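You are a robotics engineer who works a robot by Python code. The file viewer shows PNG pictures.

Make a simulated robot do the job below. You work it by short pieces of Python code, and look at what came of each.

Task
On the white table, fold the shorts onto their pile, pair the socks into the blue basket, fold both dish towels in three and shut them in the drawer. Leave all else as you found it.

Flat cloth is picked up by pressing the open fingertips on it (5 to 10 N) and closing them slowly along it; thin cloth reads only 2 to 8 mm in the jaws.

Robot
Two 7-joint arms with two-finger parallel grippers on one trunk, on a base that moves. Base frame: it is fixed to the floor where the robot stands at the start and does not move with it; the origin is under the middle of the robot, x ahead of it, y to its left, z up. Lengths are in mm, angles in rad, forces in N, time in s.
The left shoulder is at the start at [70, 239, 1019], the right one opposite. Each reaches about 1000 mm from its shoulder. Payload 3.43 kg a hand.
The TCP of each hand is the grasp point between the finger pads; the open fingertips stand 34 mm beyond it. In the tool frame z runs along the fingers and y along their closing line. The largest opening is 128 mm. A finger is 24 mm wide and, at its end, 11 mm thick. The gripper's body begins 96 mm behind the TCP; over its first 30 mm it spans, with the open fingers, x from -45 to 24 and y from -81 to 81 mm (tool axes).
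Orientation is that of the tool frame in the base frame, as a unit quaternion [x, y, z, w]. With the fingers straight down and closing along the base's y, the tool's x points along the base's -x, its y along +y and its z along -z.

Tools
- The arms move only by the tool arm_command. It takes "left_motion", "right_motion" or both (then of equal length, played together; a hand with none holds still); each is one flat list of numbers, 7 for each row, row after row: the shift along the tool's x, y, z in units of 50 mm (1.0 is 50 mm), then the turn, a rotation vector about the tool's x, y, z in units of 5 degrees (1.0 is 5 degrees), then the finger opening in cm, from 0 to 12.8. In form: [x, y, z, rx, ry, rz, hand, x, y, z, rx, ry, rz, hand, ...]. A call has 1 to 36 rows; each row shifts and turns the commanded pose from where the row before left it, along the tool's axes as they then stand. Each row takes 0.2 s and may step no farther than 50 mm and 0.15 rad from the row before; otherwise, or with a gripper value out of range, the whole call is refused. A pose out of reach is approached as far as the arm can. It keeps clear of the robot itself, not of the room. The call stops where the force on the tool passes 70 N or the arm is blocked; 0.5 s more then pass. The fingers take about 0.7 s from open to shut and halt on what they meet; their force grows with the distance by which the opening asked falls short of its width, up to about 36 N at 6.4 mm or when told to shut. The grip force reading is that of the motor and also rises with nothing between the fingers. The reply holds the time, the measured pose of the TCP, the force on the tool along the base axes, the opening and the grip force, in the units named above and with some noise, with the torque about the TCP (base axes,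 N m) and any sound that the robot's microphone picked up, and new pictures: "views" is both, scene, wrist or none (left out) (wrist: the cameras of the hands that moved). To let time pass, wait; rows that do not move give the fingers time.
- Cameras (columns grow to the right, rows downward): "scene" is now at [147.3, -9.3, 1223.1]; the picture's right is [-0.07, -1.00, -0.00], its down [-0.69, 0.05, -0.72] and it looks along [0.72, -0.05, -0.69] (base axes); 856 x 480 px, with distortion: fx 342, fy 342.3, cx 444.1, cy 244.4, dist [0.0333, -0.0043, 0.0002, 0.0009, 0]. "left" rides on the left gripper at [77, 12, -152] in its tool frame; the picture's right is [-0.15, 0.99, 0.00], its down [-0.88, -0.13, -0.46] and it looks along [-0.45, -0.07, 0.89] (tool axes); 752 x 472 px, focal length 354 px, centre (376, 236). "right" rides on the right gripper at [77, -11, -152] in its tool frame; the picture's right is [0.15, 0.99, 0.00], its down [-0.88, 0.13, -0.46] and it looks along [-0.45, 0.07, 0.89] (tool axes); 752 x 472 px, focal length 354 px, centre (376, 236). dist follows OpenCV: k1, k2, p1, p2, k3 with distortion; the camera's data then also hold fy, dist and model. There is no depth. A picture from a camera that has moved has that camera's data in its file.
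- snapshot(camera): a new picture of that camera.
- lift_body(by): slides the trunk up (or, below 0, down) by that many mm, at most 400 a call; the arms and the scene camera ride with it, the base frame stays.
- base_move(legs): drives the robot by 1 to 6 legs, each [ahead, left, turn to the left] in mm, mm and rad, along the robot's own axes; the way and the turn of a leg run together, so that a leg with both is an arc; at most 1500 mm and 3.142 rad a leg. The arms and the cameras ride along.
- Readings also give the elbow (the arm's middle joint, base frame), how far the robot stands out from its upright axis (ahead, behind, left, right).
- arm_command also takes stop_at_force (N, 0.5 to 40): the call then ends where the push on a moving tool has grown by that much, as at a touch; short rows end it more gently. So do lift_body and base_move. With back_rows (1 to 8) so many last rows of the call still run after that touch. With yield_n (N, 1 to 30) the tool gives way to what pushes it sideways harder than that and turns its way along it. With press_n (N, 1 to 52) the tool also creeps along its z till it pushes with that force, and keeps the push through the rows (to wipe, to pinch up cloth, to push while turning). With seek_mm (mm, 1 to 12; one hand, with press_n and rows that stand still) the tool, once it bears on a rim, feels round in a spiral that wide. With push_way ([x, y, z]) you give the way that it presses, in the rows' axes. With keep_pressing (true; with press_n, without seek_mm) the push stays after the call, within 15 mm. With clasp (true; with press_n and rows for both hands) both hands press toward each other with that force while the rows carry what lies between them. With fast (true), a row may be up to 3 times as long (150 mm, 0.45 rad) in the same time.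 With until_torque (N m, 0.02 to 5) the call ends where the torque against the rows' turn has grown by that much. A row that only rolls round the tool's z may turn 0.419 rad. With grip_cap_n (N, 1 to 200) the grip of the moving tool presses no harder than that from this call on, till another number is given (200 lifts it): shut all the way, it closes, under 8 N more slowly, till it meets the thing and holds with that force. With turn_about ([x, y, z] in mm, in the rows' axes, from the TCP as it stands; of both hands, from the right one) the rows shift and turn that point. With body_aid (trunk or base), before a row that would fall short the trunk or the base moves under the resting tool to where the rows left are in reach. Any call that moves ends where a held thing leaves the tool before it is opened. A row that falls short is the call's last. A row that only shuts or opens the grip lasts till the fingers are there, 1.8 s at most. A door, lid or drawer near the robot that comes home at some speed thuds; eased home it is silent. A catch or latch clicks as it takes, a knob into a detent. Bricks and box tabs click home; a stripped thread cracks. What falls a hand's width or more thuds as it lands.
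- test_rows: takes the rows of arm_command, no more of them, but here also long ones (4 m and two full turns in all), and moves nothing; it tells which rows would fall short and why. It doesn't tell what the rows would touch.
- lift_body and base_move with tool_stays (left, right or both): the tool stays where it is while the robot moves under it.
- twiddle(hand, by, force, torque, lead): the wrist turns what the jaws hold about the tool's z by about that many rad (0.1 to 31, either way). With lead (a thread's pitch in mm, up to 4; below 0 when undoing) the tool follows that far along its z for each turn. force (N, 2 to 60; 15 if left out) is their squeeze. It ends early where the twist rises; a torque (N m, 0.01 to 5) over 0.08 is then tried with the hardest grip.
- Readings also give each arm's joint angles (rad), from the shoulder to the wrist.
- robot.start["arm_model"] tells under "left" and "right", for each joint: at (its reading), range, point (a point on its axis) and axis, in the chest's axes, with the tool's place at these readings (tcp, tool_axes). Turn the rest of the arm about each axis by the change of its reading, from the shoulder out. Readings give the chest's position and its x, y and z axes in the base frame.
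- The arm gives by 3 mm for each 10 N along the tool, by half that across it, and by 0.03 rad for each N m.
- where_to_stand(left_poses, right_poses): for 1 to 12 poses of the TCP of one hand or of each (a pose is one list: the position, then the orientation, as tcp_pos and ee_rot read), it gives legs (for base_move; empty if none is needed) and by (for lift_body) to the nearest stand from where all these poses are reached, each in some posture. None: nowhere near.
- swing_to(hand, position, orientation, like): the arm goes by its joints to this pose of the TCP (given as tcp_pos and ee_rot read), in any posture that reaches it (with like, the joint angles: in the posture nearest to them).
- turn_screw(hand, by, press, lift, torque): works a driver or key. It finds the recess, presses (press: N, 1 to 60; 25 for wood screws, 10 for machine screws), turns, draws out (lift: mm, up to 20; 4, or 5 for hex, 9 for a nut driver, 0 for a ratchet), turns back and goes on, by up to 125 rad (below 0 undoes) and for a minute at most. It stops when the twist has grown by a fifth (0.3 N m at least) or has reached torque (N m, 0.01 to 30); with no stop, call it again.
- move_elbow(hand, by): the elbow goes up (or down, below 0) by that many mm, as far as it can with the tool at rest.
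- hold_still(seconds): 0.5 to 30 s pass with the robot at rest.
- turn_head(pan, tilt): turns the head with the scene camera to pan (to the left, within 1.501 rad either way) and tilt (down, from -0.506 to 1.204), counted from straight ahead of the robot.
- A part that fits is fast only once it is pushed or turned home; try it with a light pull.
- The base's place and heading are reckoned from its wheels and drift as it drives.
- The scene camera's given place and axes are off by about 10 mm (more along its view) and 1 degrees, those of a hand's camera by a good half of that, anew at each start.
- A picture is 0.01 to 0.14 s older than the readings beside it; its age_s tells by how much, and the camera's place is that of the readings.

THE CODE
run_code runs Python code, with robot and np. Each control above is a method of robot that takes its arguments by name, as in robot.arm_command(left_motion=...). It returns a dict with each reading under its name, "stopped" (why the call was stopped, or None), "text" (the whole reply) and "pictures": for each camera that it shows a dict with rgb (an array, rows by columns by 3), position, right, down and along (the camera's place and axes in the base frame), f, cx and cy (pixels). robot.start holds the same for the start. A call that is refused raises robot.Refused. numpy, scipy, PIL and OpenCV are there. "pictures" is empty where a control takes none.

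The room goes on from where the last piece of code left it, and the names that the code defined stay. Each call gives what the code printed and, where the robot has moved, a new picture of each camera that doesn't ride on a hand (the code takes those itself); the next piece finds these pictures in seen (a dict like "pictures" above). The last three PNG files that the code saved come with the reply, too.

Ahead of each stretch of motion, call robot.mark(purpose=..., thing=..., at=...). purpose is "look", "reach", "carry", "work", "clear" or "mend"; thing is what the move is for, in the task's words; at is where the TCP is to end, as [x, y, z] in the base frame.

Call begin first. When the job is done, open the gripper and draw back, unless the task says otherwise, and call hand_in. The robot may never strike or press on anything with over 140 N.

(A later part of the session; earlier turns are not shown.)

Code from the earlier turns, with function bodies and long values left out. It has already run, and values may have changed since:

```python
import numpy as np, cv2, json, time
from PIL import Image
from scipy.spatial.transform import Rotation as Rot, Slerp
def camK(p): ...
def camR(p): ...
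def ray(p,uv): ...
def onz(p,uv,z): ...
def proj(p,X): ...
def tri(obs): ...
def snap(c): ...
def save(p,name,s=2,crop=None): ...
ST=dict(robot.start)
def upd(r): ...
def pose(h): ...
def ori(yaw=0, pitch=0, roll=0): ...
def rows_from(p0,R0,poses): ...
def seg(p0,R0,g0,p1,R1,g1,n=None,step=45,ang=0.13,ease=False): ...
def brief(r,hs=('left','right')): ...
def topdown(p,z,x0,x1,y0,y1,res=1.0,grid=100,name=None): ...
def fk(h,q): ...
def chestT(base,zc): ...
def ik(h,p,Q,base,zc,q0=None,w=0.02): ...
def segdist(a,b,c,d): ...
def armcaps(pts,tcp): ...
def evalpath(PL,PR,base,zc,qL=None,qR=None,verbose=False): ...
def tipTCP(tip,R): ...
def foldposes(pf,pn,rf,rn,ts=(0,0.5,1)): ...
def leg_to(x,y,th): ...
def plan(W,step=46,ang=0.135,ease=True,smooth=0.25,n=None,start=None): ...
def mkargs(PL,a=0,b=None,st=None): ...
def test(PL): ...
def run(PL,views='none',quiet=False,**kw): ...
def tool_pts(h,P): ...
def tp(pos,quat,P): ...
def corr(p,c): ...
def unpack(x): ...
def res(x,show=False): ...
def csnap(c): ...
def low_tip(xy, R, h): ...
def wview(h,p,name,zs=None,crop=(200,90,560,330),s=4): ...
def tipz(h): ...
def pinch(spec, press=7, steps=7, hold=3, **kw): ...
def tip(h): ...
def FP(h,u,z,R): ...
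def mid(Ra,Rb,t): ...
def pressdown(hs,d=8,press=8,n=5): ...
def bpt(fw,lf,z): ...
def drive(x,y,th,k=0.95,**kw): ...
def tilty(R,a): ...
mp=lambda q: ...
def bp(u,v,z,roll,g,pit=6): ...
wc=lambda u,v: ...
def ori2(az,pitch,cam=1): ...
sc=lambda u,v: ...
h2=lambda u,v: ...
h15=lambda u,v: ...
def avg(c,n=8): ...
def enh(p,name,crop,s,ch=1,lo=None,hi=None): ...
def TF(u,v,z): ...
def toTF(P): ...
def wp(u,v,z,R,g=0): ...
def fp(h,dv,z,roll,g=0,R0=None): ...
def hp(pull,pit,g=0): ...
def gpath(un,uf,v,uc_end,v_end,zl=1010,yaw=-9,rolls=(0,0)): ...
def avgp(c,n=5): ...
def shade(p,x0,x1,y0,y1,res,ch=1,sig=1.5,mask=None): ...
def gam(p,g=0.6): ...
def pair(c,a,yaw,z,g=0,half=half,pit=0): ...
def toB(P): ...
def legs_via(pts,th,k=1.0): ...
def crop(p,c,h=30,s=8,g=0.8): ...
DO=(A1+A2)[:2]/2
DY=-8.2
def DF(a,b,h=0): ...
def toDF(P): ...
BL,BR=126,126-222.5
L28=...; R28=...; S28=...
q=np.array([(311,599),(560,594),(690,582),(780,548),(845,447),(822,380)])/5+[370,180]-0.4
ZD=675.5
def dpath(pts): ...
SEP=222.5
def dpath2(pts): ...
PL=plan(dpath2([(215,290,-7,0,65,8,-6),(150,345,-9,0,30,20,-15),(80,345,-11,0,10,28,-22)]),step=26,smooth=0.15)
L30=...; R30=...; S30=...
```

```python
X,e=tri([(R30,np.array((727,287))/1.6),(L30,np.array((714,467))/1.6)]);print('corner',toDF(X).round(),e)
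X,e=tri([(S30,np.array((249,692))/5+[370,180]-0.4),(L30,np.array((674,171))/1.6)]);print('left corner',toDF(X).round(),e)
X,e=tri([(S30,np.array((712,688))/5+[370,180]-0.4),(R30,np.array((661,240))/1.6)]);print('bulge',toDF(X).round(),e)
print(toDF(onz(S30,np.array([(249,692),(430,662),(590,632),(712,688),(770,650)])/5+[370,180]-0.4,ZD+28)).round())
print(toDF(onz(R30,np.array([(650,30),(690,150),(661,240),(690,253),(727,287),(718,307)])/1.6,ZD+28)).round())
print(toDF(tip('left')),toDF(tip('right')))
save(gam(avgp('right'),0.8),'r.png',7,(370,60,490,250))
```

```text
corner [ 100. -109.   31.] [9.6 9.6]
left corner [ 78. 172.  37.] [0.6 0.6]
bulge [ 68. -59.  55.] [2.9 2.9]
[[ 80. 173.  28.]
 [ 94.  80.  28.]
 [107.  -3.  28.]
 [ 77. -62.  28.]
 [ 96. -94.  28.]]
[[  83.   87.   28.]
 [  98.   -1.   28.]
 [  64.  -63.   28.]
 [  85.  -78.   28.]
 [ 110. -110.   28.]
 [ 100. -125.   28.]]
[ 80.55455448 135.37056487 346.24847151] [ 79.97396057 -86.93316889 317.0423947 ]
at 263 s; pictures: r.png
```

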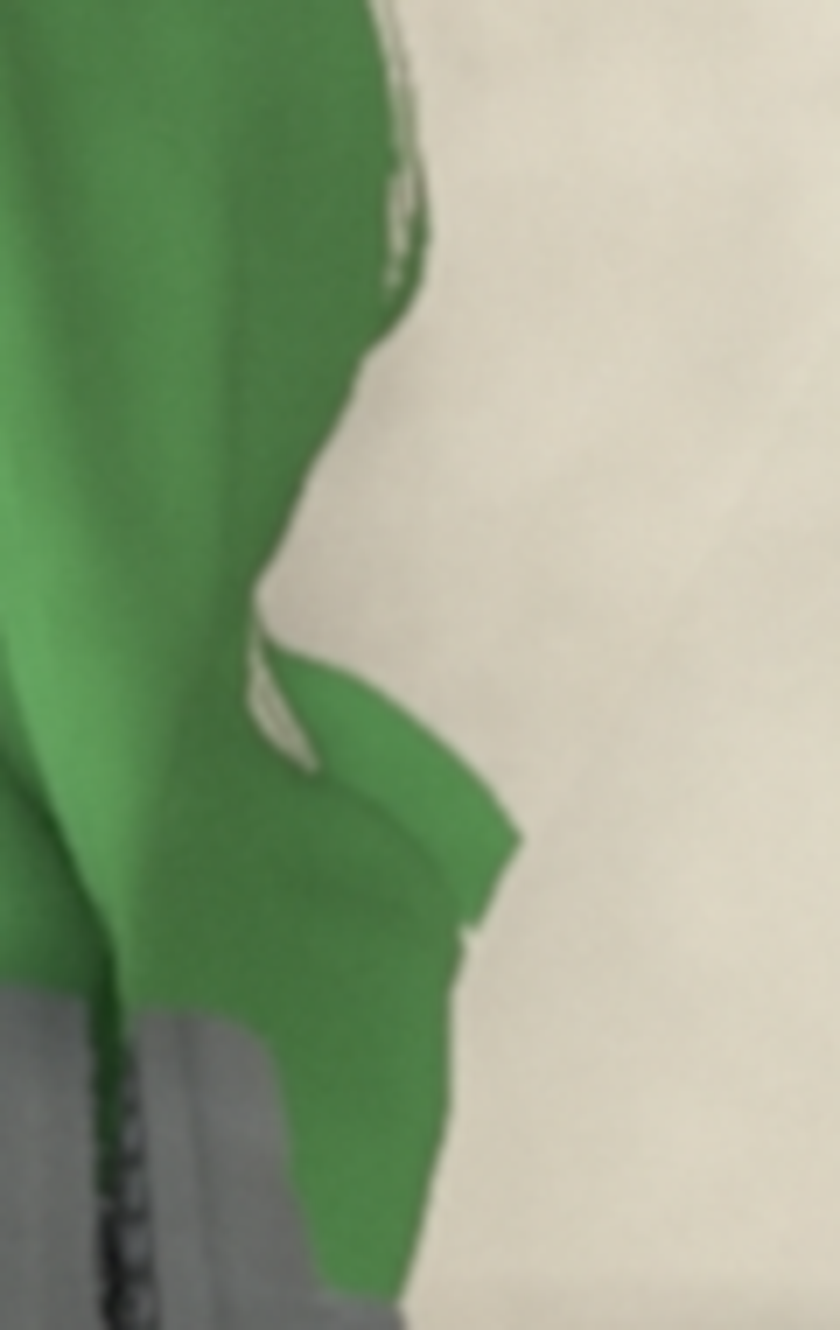

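```python
PZ=[(170,340,-5,0,5,18,-12),(262,322,0,0,0,8,-4),(272,308,0,0,0,8,-2),(256,292,0,0,0,8,0),(220,275,0,0,0,8,0),(150,254,0,0,0,8,0),(84,234,0,0,0,8,0),(57,196,0,0,0,7,0),(50,158,0,0,0,6,0)]
PZ2=[(78,148,-2,0,0,5,0),(125,100,-6,0,0,3,0),(168,48,-10,0,0,1,0),(192,17,-12,0,0,0,0)]
test(plan(dpath2(PZ+PZ2),step=30))
PL=plan(dpath2(PZ),step=26,smooth=0.15)
print(evalpath([(a,b) for a,b,c in PL['left']],[(a,b) for a,b,c in PL['right']],ST['robot x, y, heading'],1372))
if test(PL):
    robot.mark(purpose='work',thing='green dish towel',at=[float(x) for x in PL['right'][-1][0]])
    run(PL)
    S31=csnap('scene');L31=csnap('left');R31=csnap('right')
    save(gam(S31,0.7),'s.png',5,(370,180,630,370));save(R31,'r.png',1.6);save(L31,'l.png',1.6)
```

```text
test(25 rows): every row is in reach
(np.float64(0.0), 222)
test(20 rows): every row is in reach
t 268.2 stopped: None
  left [331.6, -320.3, 867.1] zdir [ 0.01  0.03 -1.  ] ydir [ 0.99 -0.16  0.  ] F [-0.4, -0.7, 0.2] open 2.2 gf 36.2 elb [471.0, -25.0, 1165.0]
  right [301.0, -540.8, 861.2] zdir [ 0.    0.03 -1.  ] ydir [ 0.99 -0.17 -0.  ] F [0.9, 1.2, 0.3] open 2.2 gf 36.3 elb [208.0, -864.0, 1169.0]
at 269 s; pictures: scene, s.png, r.png, l.png
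```

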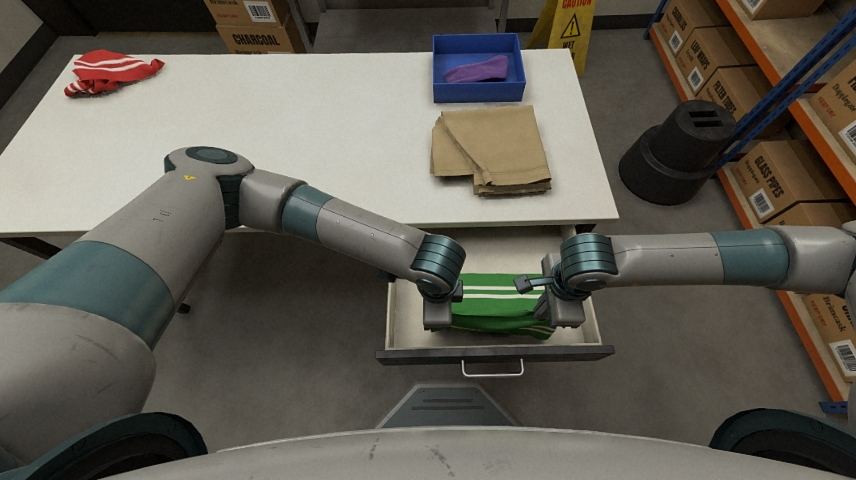

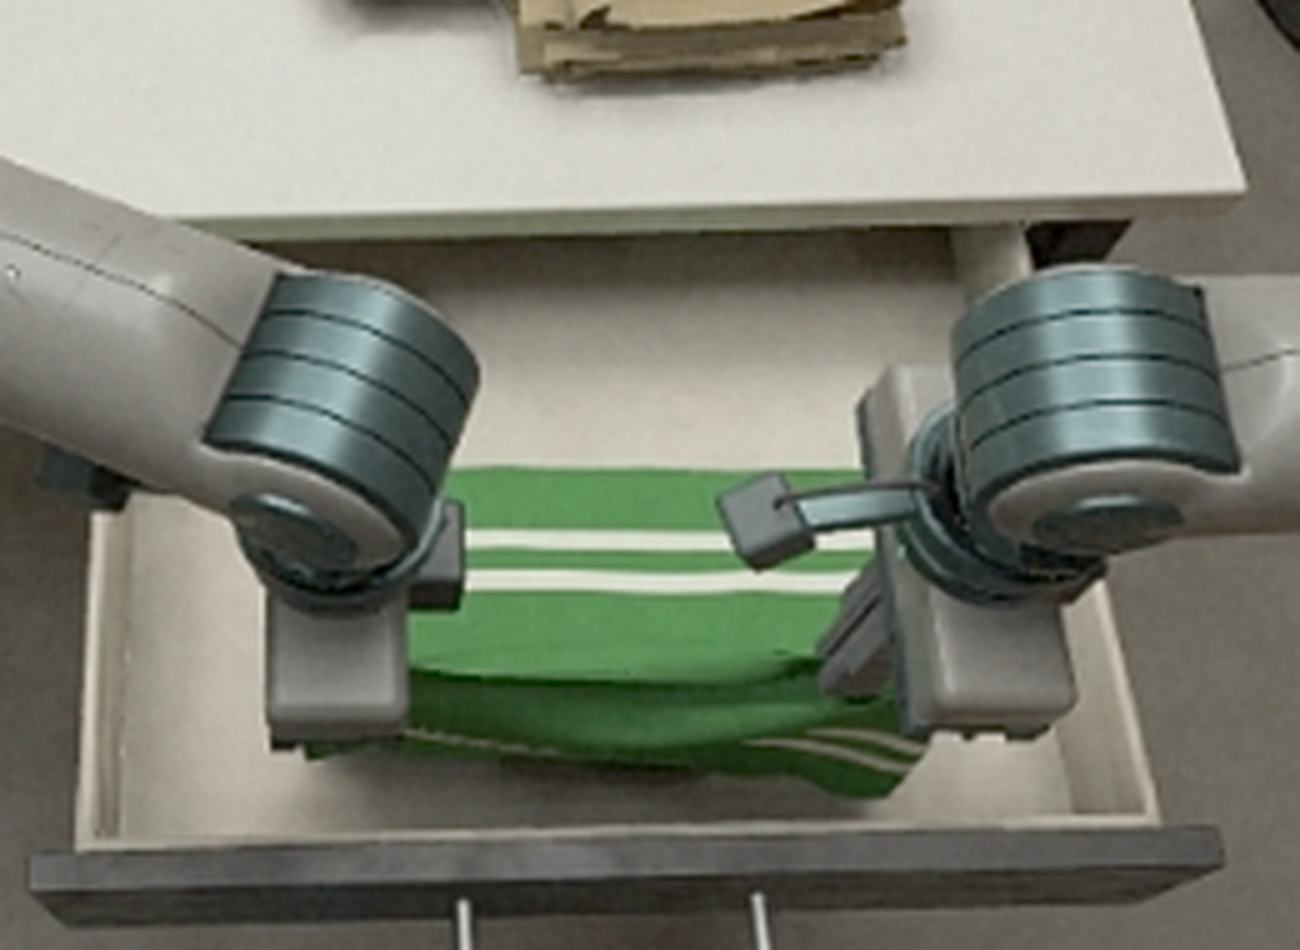

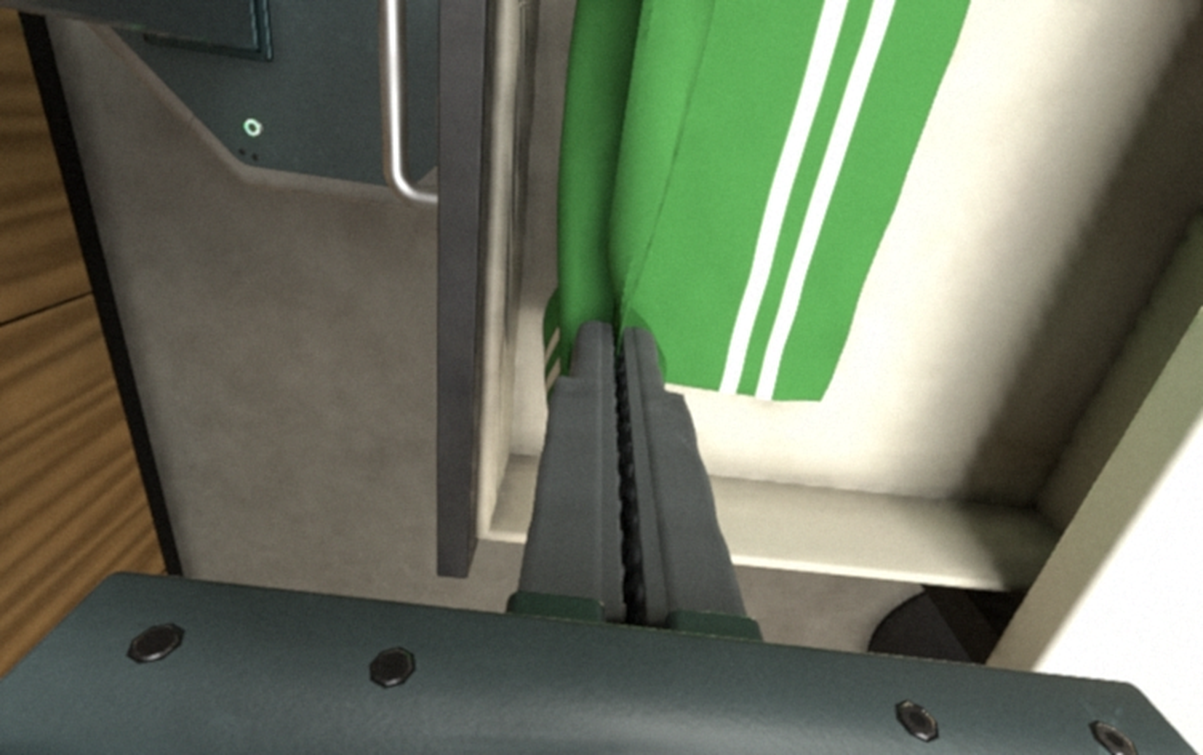

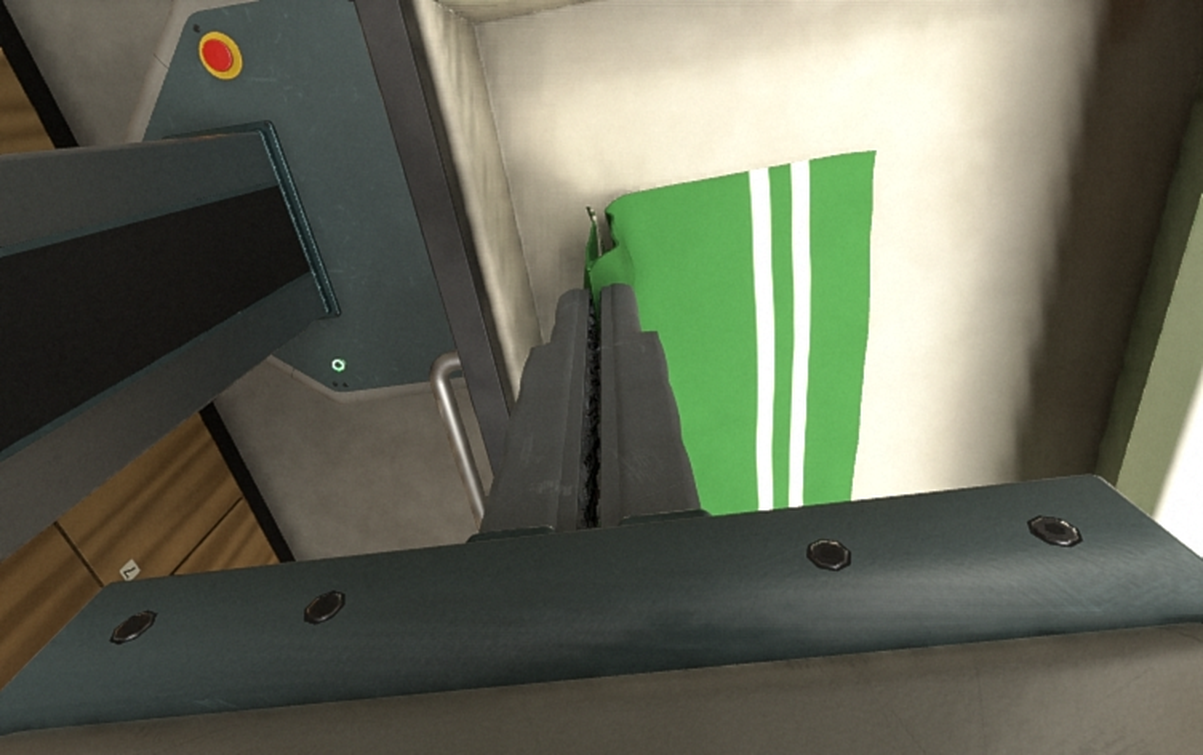

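```python
print(toDF(onz(L31,np.array([(876,150),(851,497),(750,170),(620,197)])/1.6,ZD+1)).round(1))
print(toDF(onz(R31,np.array([(823,400),(968,2),(668,384)])/1.6,ZD+1)).round(1))
print(toDF(onz(S31,np.array([(450,468),(860,470)])/5+[370,180]-0.4,ZD+1)).round(1))
X,e=tri([(S31,np.array((860,470))/5+[370,180]-0.4),(R31,np.array((823,400))/1.6)]);print(toDF(X),e)
print(toDF(tip('left')),toDF(tip('right')))
```

```text
[[ 207.2  144.3    1. ]
 [ 201.9 -100.1    1. ]
 [ 137.1  144.8    1. ]
 [  62.   141.7    1. ]]
[[ 200.5 -171.8    1. ]
 [ 207.    49.3    1. ]
 [  98.3 -173.3    1. ]]
[[ 211.6   63.5    1. ]
 [ 204.8 -164.1    1. ]]
[ 187.65765102 -155.2215385    34.        ] [3.7 3.7]
[ 49.35082308 126.3816378  157.61372881] [ 50.37830895 -96.2847908  151.71230625]
at 269 s; pictures: none, as the robot has not moved
```

```python
PZ2=[(78,148,-2,0,0,5,0),(125,101,-5,0,0,3,0),(168,50,-8,0,0,1,0),(193,17,-9,0,0,0,0)]
PL=plan(dpath2(PZ2),step=20,smooth=0.15)
if test(PL):
    robot.mark(purpose='work',thing='green dish towel',at=[float(x) for x in PL['right'][-1][0]])
    run(PL)
    S32=csnap('scene');L32=csnap('left');R32=csnap('right')
    save(gam(S32,0.7),'s.png',5,(370,180,630,370));save(R32,'r.png',1.6);save(L32,'l.png',1.6)
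```

```text
test(12 rows): every row is in reach
t 271.5 stopped: None
  left [479.5, -341.6, 726.1] zdir [-0.15  0.03 -0.99] ydir [ 0.98 -0.16 -0.15] F [0.0, 0.2, 0.4] open 2.2 gf 35.9 elb [452.0, -60.0, 1131.0]
  right [447.2, -560.2, 726.7] zdir [-0.15  0.02 -0.99] ydir [ 0.98 -0.16 -0.15] F [0.9, 0.3, -0.1] open 2.2 gf 36.2 elb [278.0, -778.0, 1129.0]
at 272 s; pictures: scene, s.png, r.png, l.png
```

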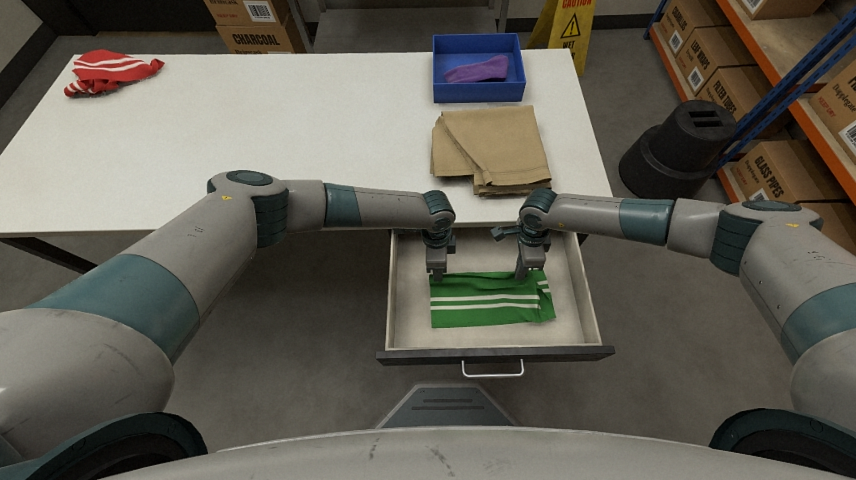

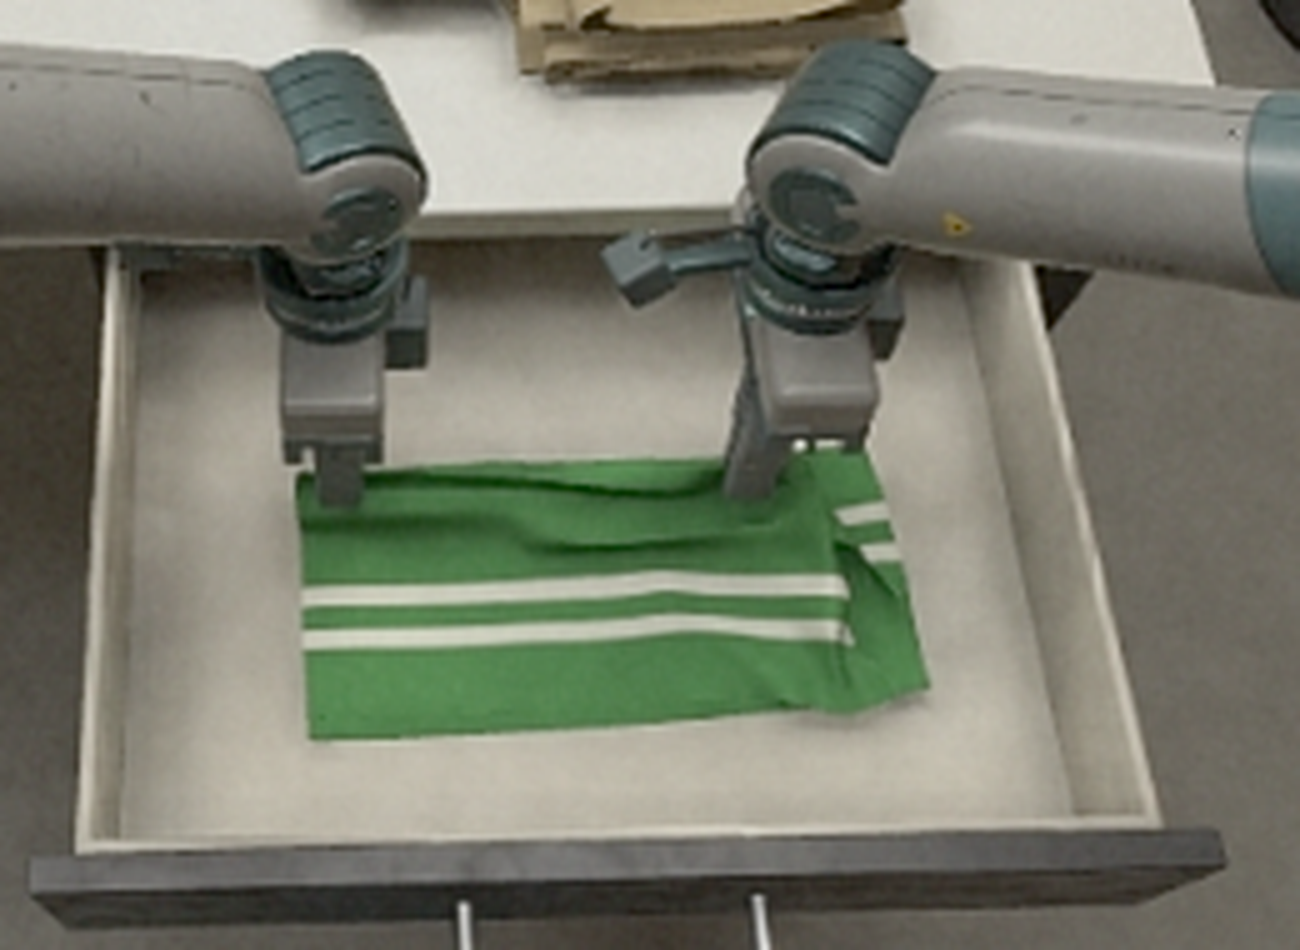

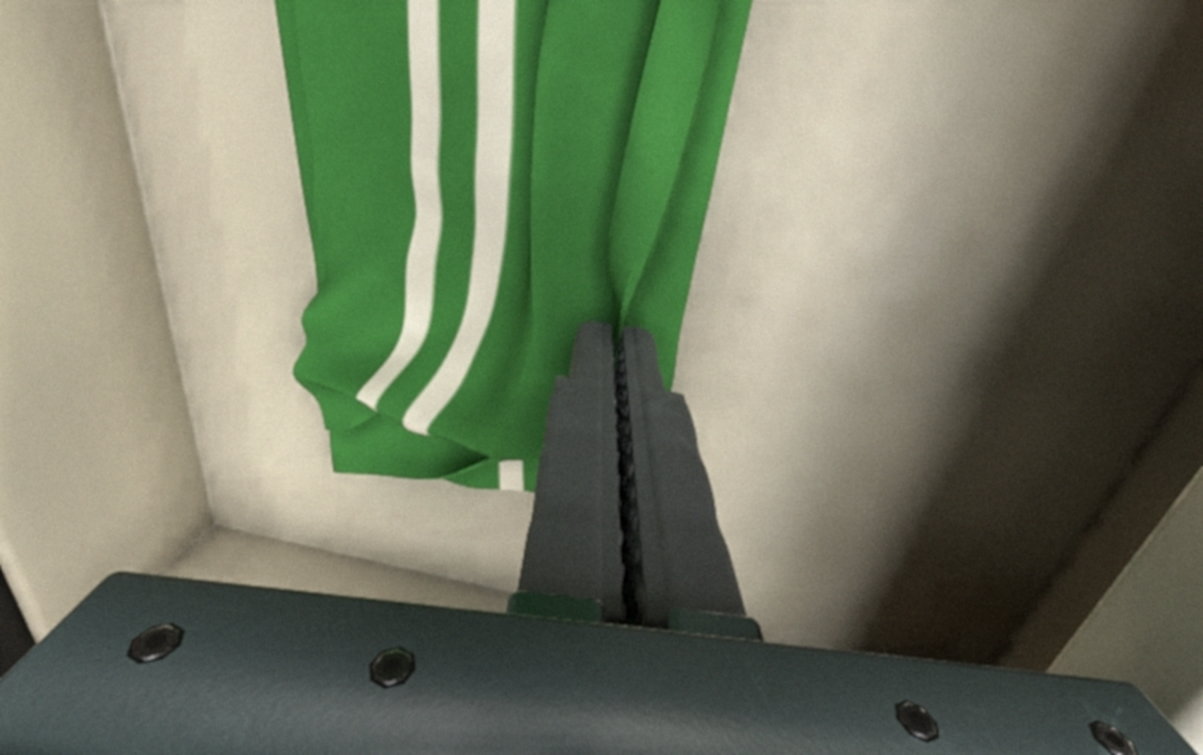

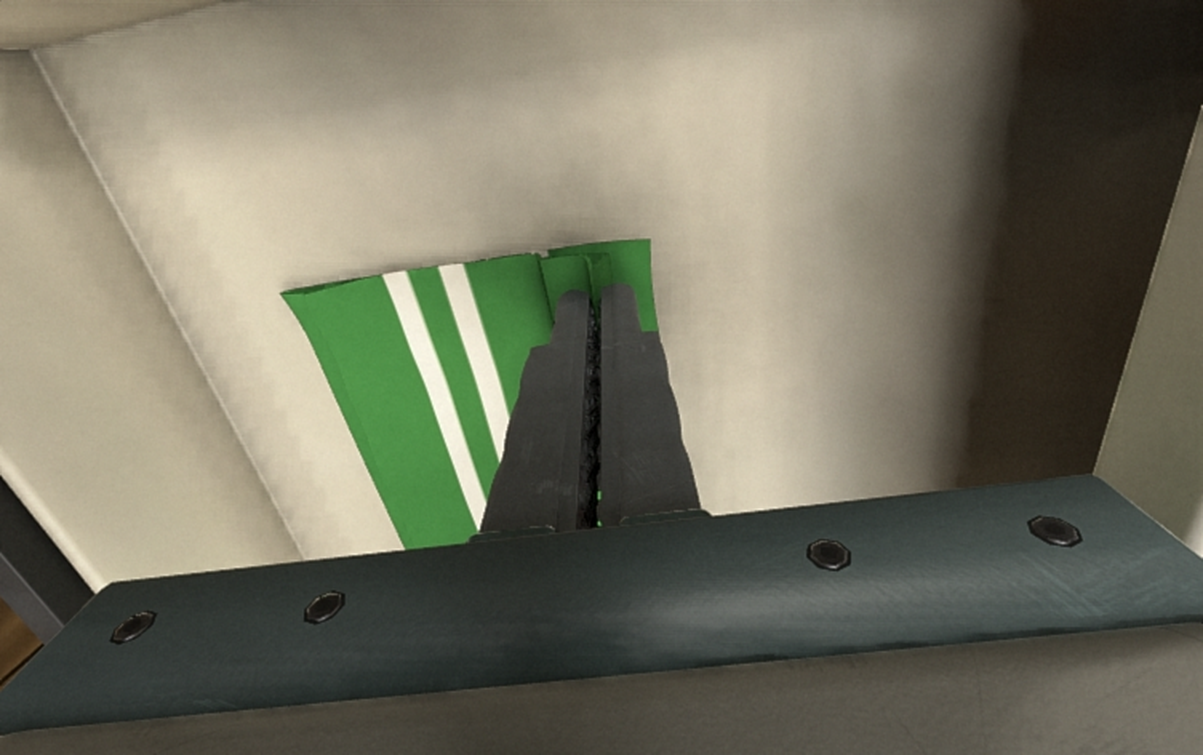

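```python
def dview(p,h=5,a0=10,a1=260,b0=-240,b1=200,res=0.35,g=0.8):
    As=np.arange(a1,a0,-res);Bs=np.arange(b1,b0,-res);B,A_=np.meshgrid(Bs,As)
    t=np.radians(DY)
    P=np.c_[(DO[0]+A_*np.cos(t)-B*np.sin(t)).ravel(),(DO[1]+A_*np.sin(t)+B*np.cos(t)).ravel(),np.full(A_.size,ZD+h)]
    Xc=(P-np.array(p['position']))@camR(p);K,d=camK(p)
    zz=np.maximum(Xc[:,2],1e-3);a=Xc[:,0]/zz;b=Xc[:,1]/zz;r2=a*a+b*b;f=1+d[0]*r2+d[1]*r2**2
    u=K[0,0]*(a*f+2*d[2]*a*b+d[3]*(r2+2*a*a))+K[0,2];v=K[1,1]*(b*f+d[2]*(r2+2*b*b)+2*d[3]*a*b)+K[1,2]
    u[(Xc[:,2]<1)|(r2>4)]=-10
    im=cv2.remap(np.ascontiguousarray(gam(p,g)),u.reshape(A_.shape).astype(np.float32),v.reshape(A_.shape).astype(np.float32),cv2.INTER_CUBIC)
    ov=im.copy()
    for x in np.arange(np.ceil(a0/50)*50,a1,50):
        j=int((a1-x)/res);cv2.line(ov,(0,j),(im.shape[1],j),(0,160,255));cv2.putText(im,str(int(x)),(2,j-2),0,0.5,(255,60,0),1,cv2.LINE_AA);cv2.putText(ov,str(int(x)),(2,j-2),0,0.5,(255,60,0),1,cv2.LINE_AA)
    for y in np.arange(np.ceil(b0/50)*50,b1,50):
        i=int((b1-y)/res);cv2.line(ov,(i,0),(i,im.shape[0]),(0,160,255));cv2.putText(im,str(int(y)),(i+2,14),0,0.5,(255,60,0),1,cv2.LINE_AA);cv2.putText(ov,str(int(y)),(i+2,14),0,0.5,(255,60,0),1,cv2.LINE_AA)
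    return cv2.addWeighted(im,0.75,ov,0.25,0)
Sa=avgp('scene',8);Ra=avgp('right')
Image.fromarray(np.vstack([dview(Sa),dview(Ra)])).save('a.png')
save(gam(Ra,1.0),'r.png',6,(160,140,360,330))
```

```text
at 272 s; pictures: a.png, r.png
```

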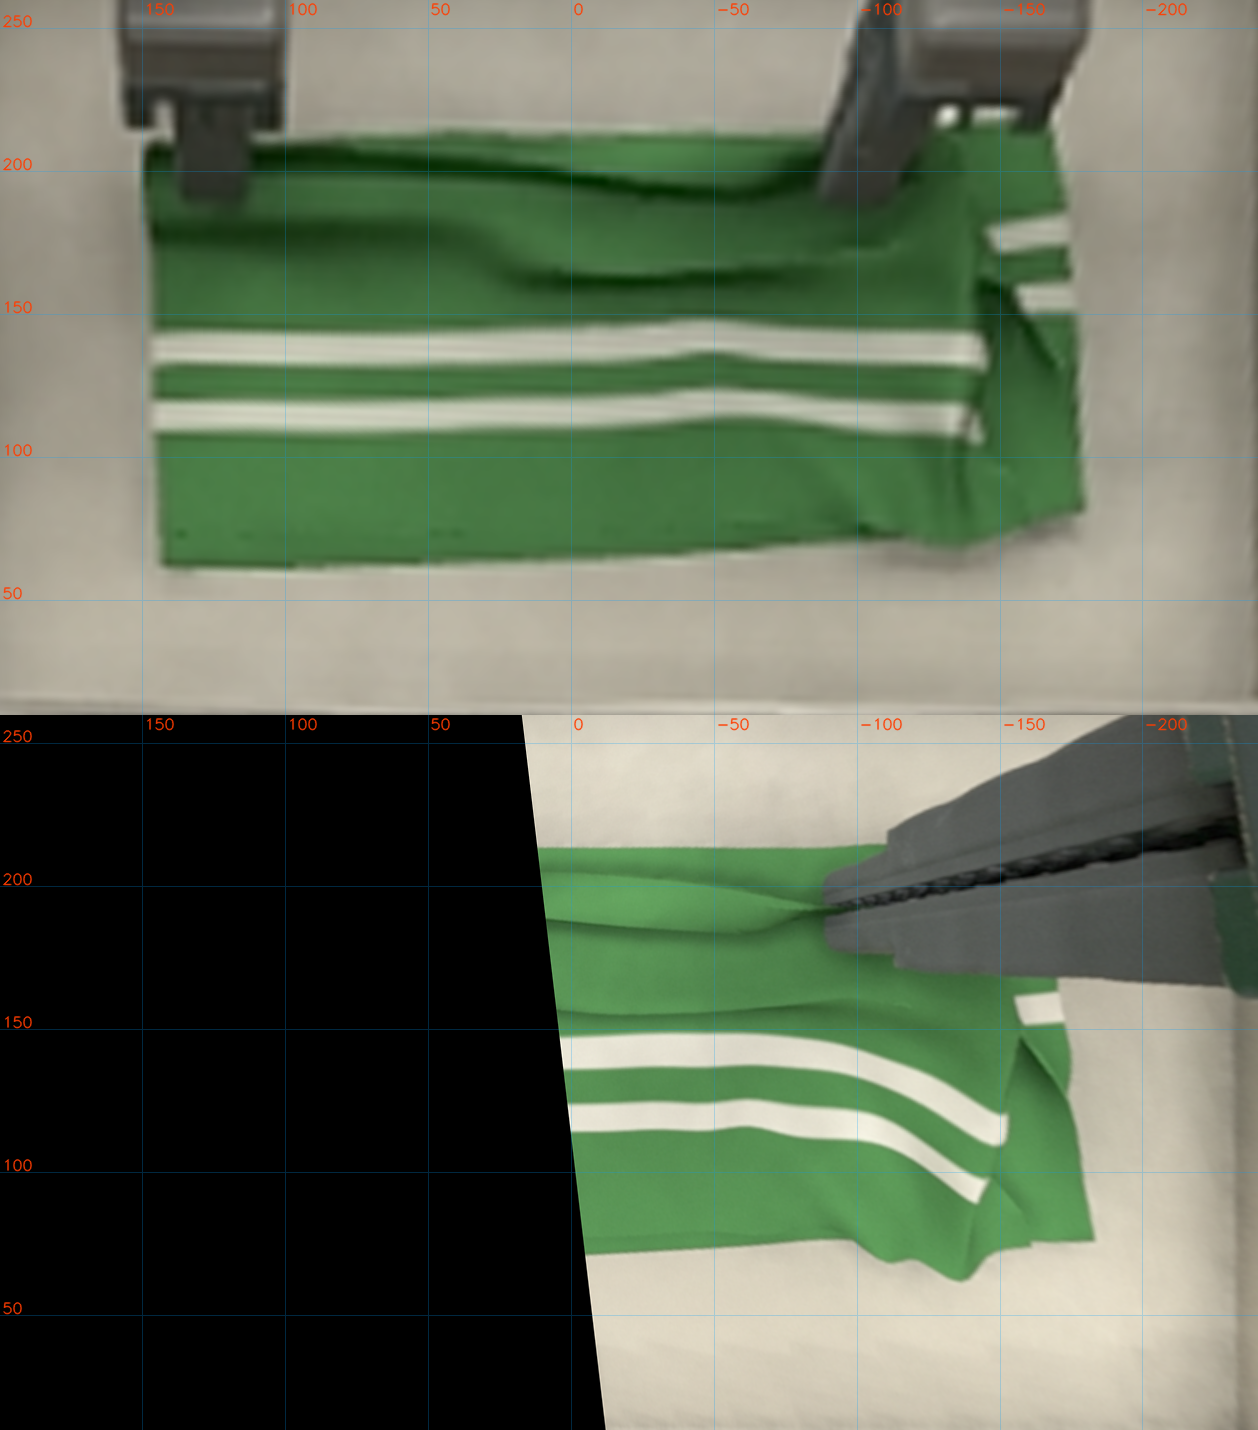

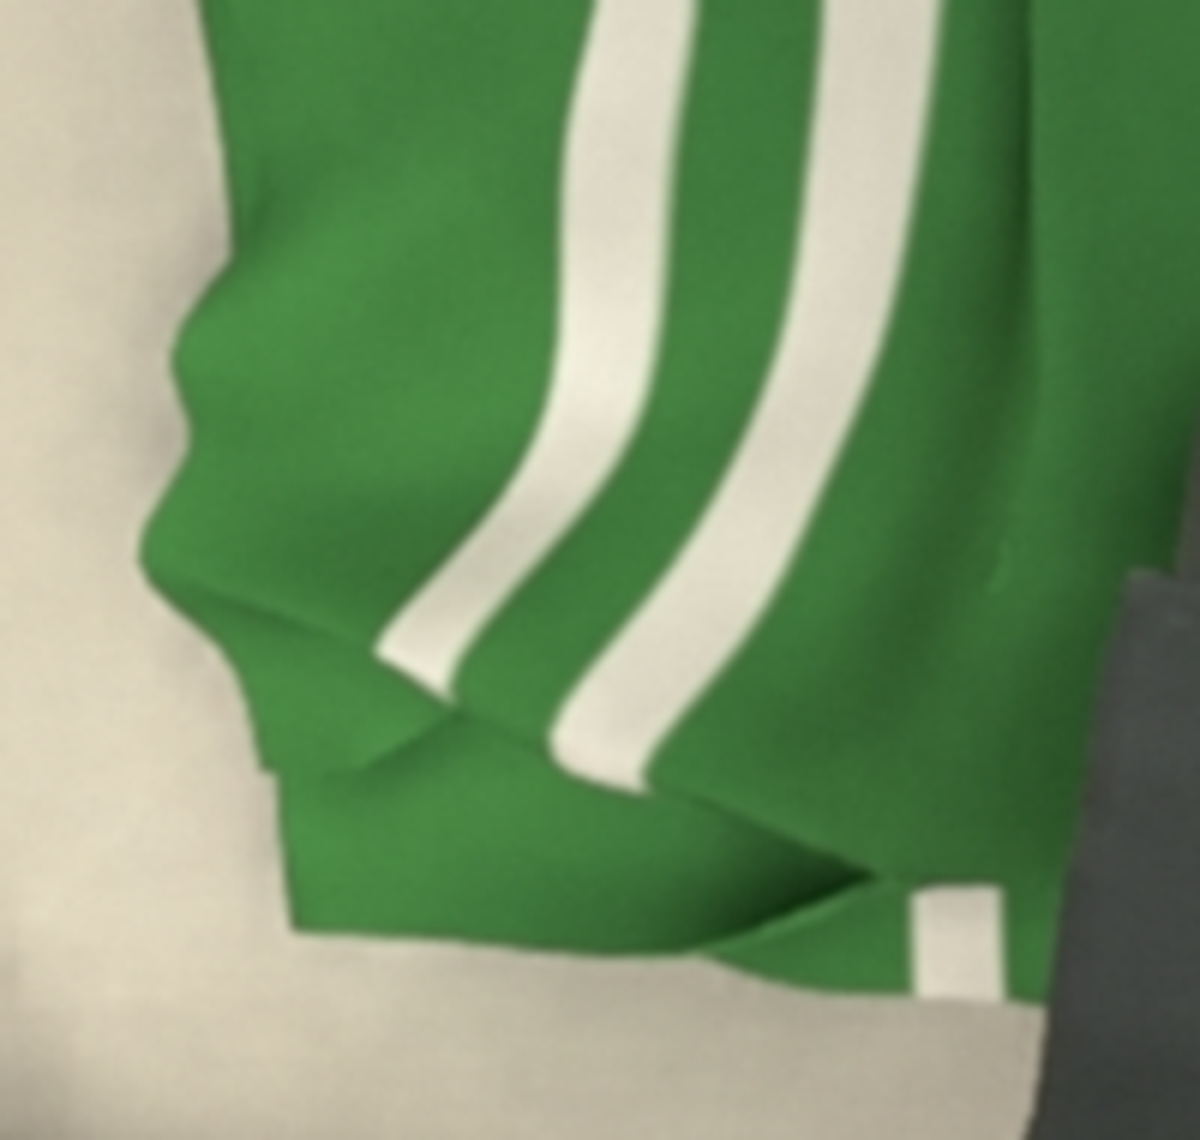

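```python
PL=plan(dpath2([(204,17,-6,0,0,0,20)]),step=6,ang=0.09)
if test(PL):
    robot.mark(purpose='work',thing='green dish towel',at=[float(x) for x in PL['right'][-1][0]])
    run(PL)
    Sa=avgp('scene',6);Ra=avgp('right',3)
    Image.fromarray(np.vstack([dview(Sa),dview(Ra)])).save('a.png')
    save(Ra['rgb'].astype(np.uint8),'r.png',1.6)
```

```text
test(5 rows): every row is in reach
t 273.0 stopped: None
  left [488.2, -341.8, 726.3] zdir [-0.11  0.01 -0.99] ydir [ 0.98 -0.16 -0.11] F [-0.5, -1.3, -0.3] open 2.2 gf 36.3 elb [453.0, -56.0, 1133.0]
  right [456.4, -561.2, 726.0] zdir [-0.1  -0.02 -0.99] ydir [ 0.98  0.19 -0.1 ] F [0.6, 0.8, 0.3] open 2.2 gf 36.7 elb [287.0, -776.0, 1136.0]
at 273 s; pictures: scene, a.png, r.png
```

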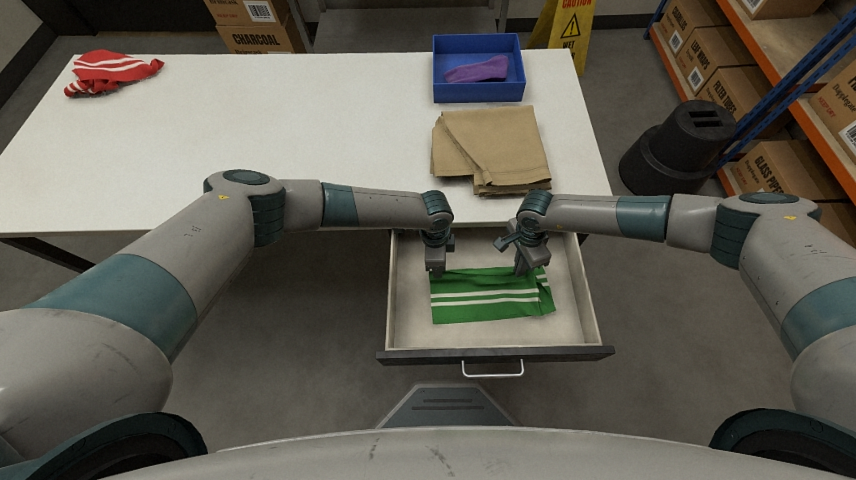

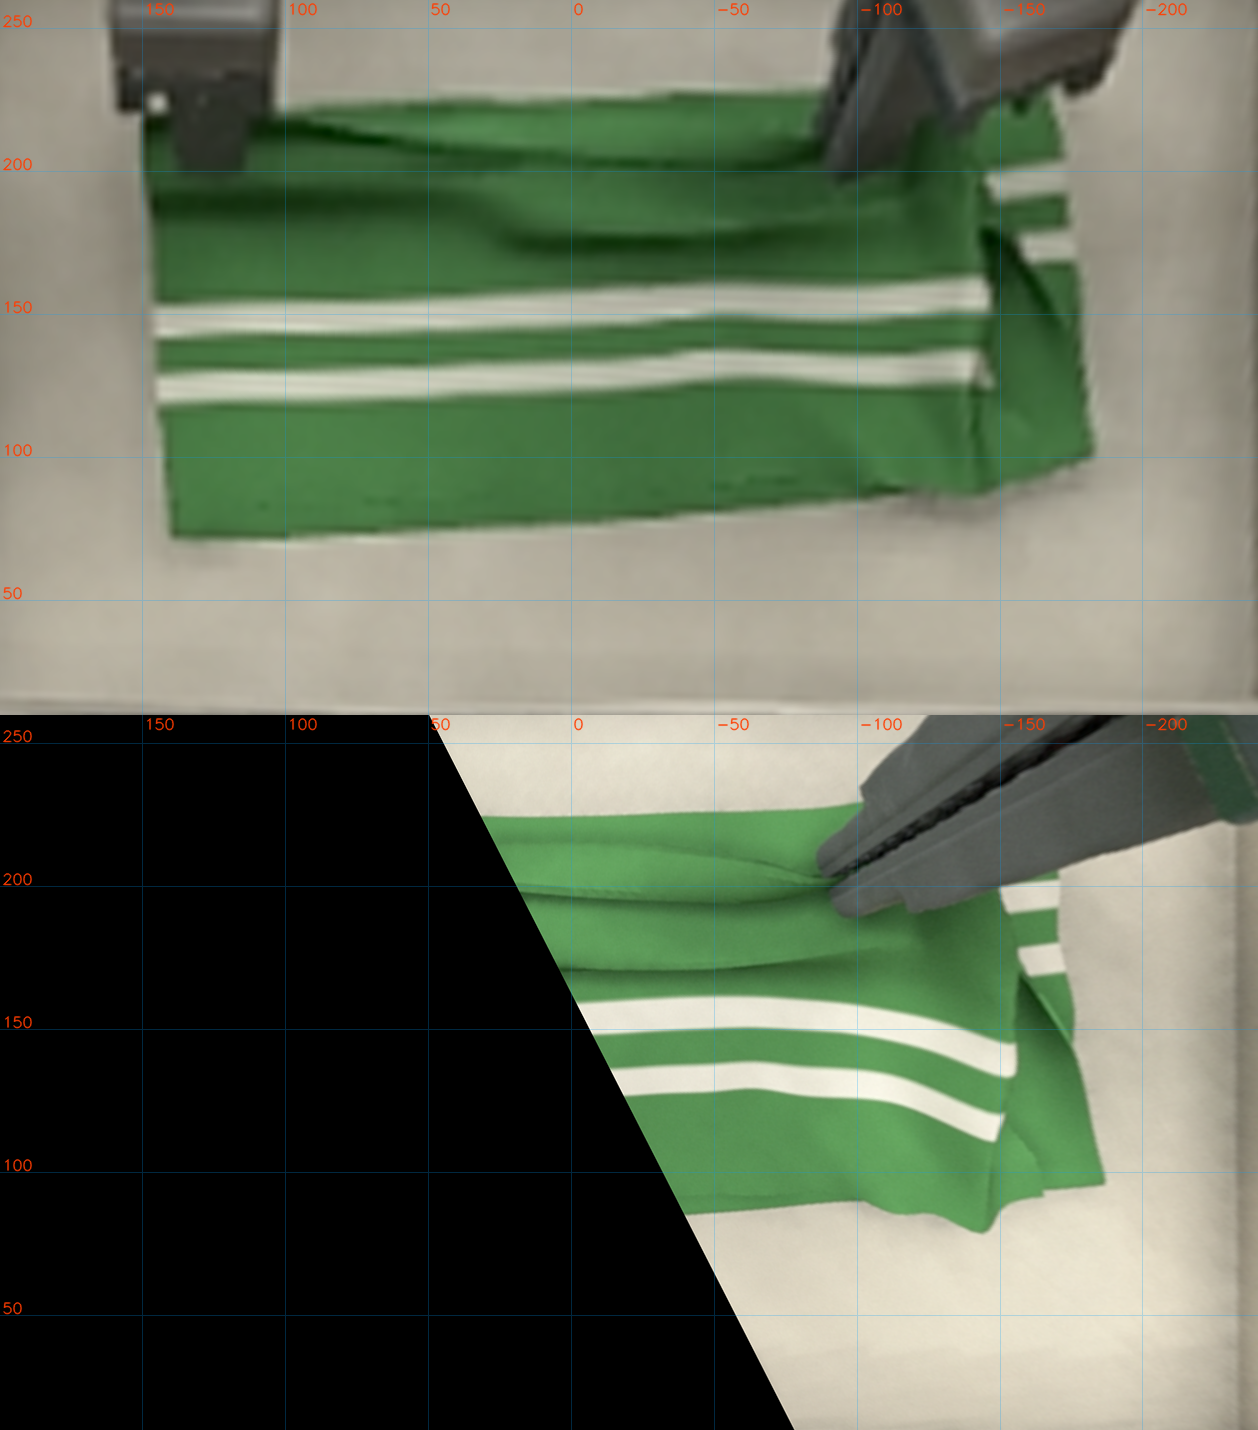

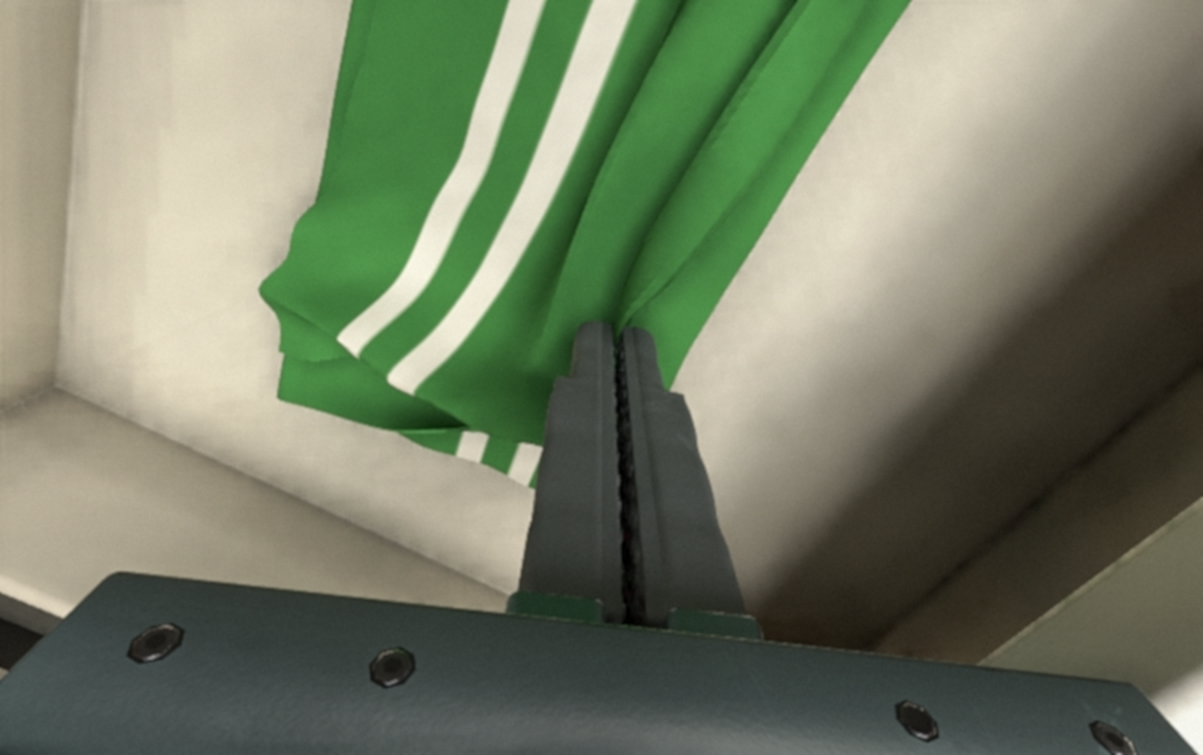

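```python
robot.mark(purpose='clear',thing='green dish towel',at=[float(x) for x in DF(200,BR,120)])
PL=plan(dpath2([(204,17,-6,22,0,0,20)]),n=1)
run(PL)
PL=plan(dpath2([(207,50,-6,22,0,0,20),(205,95,-3,22,0,0,10)]),step=30)
if test(PL):
    run(PL)
    Sa=avgp('scene',6);Ra=avgp('right',3);La=avgp('left',3)
    Image.fromarray(np.vstack([dview(Sa),dview(Ra)])).save('a.png')
    save(Ra['rgb'].astype(np.uint8),'r.png',1.6);save(La['rgb'].astype(np.uint8),'l.png',1.6)
```

```text
t 273.8 stopped: None
  left [488.3, -342.2, 726.2] zdir [-0.1   0.02 -0.99] ydir [ 0.98 -0.16 -0.1 ] F [-0.2, -0.2, 0.0] open 22.6 gf 0.1 elb [453.0, -58.0, 1133.0]
  right [456.3, -561.6, 725.9] zdir [-0.1  -0.02 -0.99] ydir [ 0.98  0.19 -0.1 ] F [0.5, -0.4, -0.1] open 22.2 gf 0.2 elb [287.0, -776.0, 1136.0]
test(4 rows): every row is in reach
t 275.3 stopped: None
  left [487.7, -342.5, 804.6] zdir [-0.05  0.01 -1.  ] ydir [ 0.99 -0.16 -0.05] F [-0.1, 0.3, -0.7] open 22.6 gf 0.1 elb [477.0, -33.0, 1175.0]
  right [456.9, -561.9, 804.4] zdir [-0.06  0.   -1.  ] ydir [ 1.    0.02 -0.06] F [1.1, 0.9, 0.5] open 22.2 gf 0.1 elb [282.1, -813.0, 1173.0]
at 275 s; pictures: scene, a.png, r.png, l.png
```

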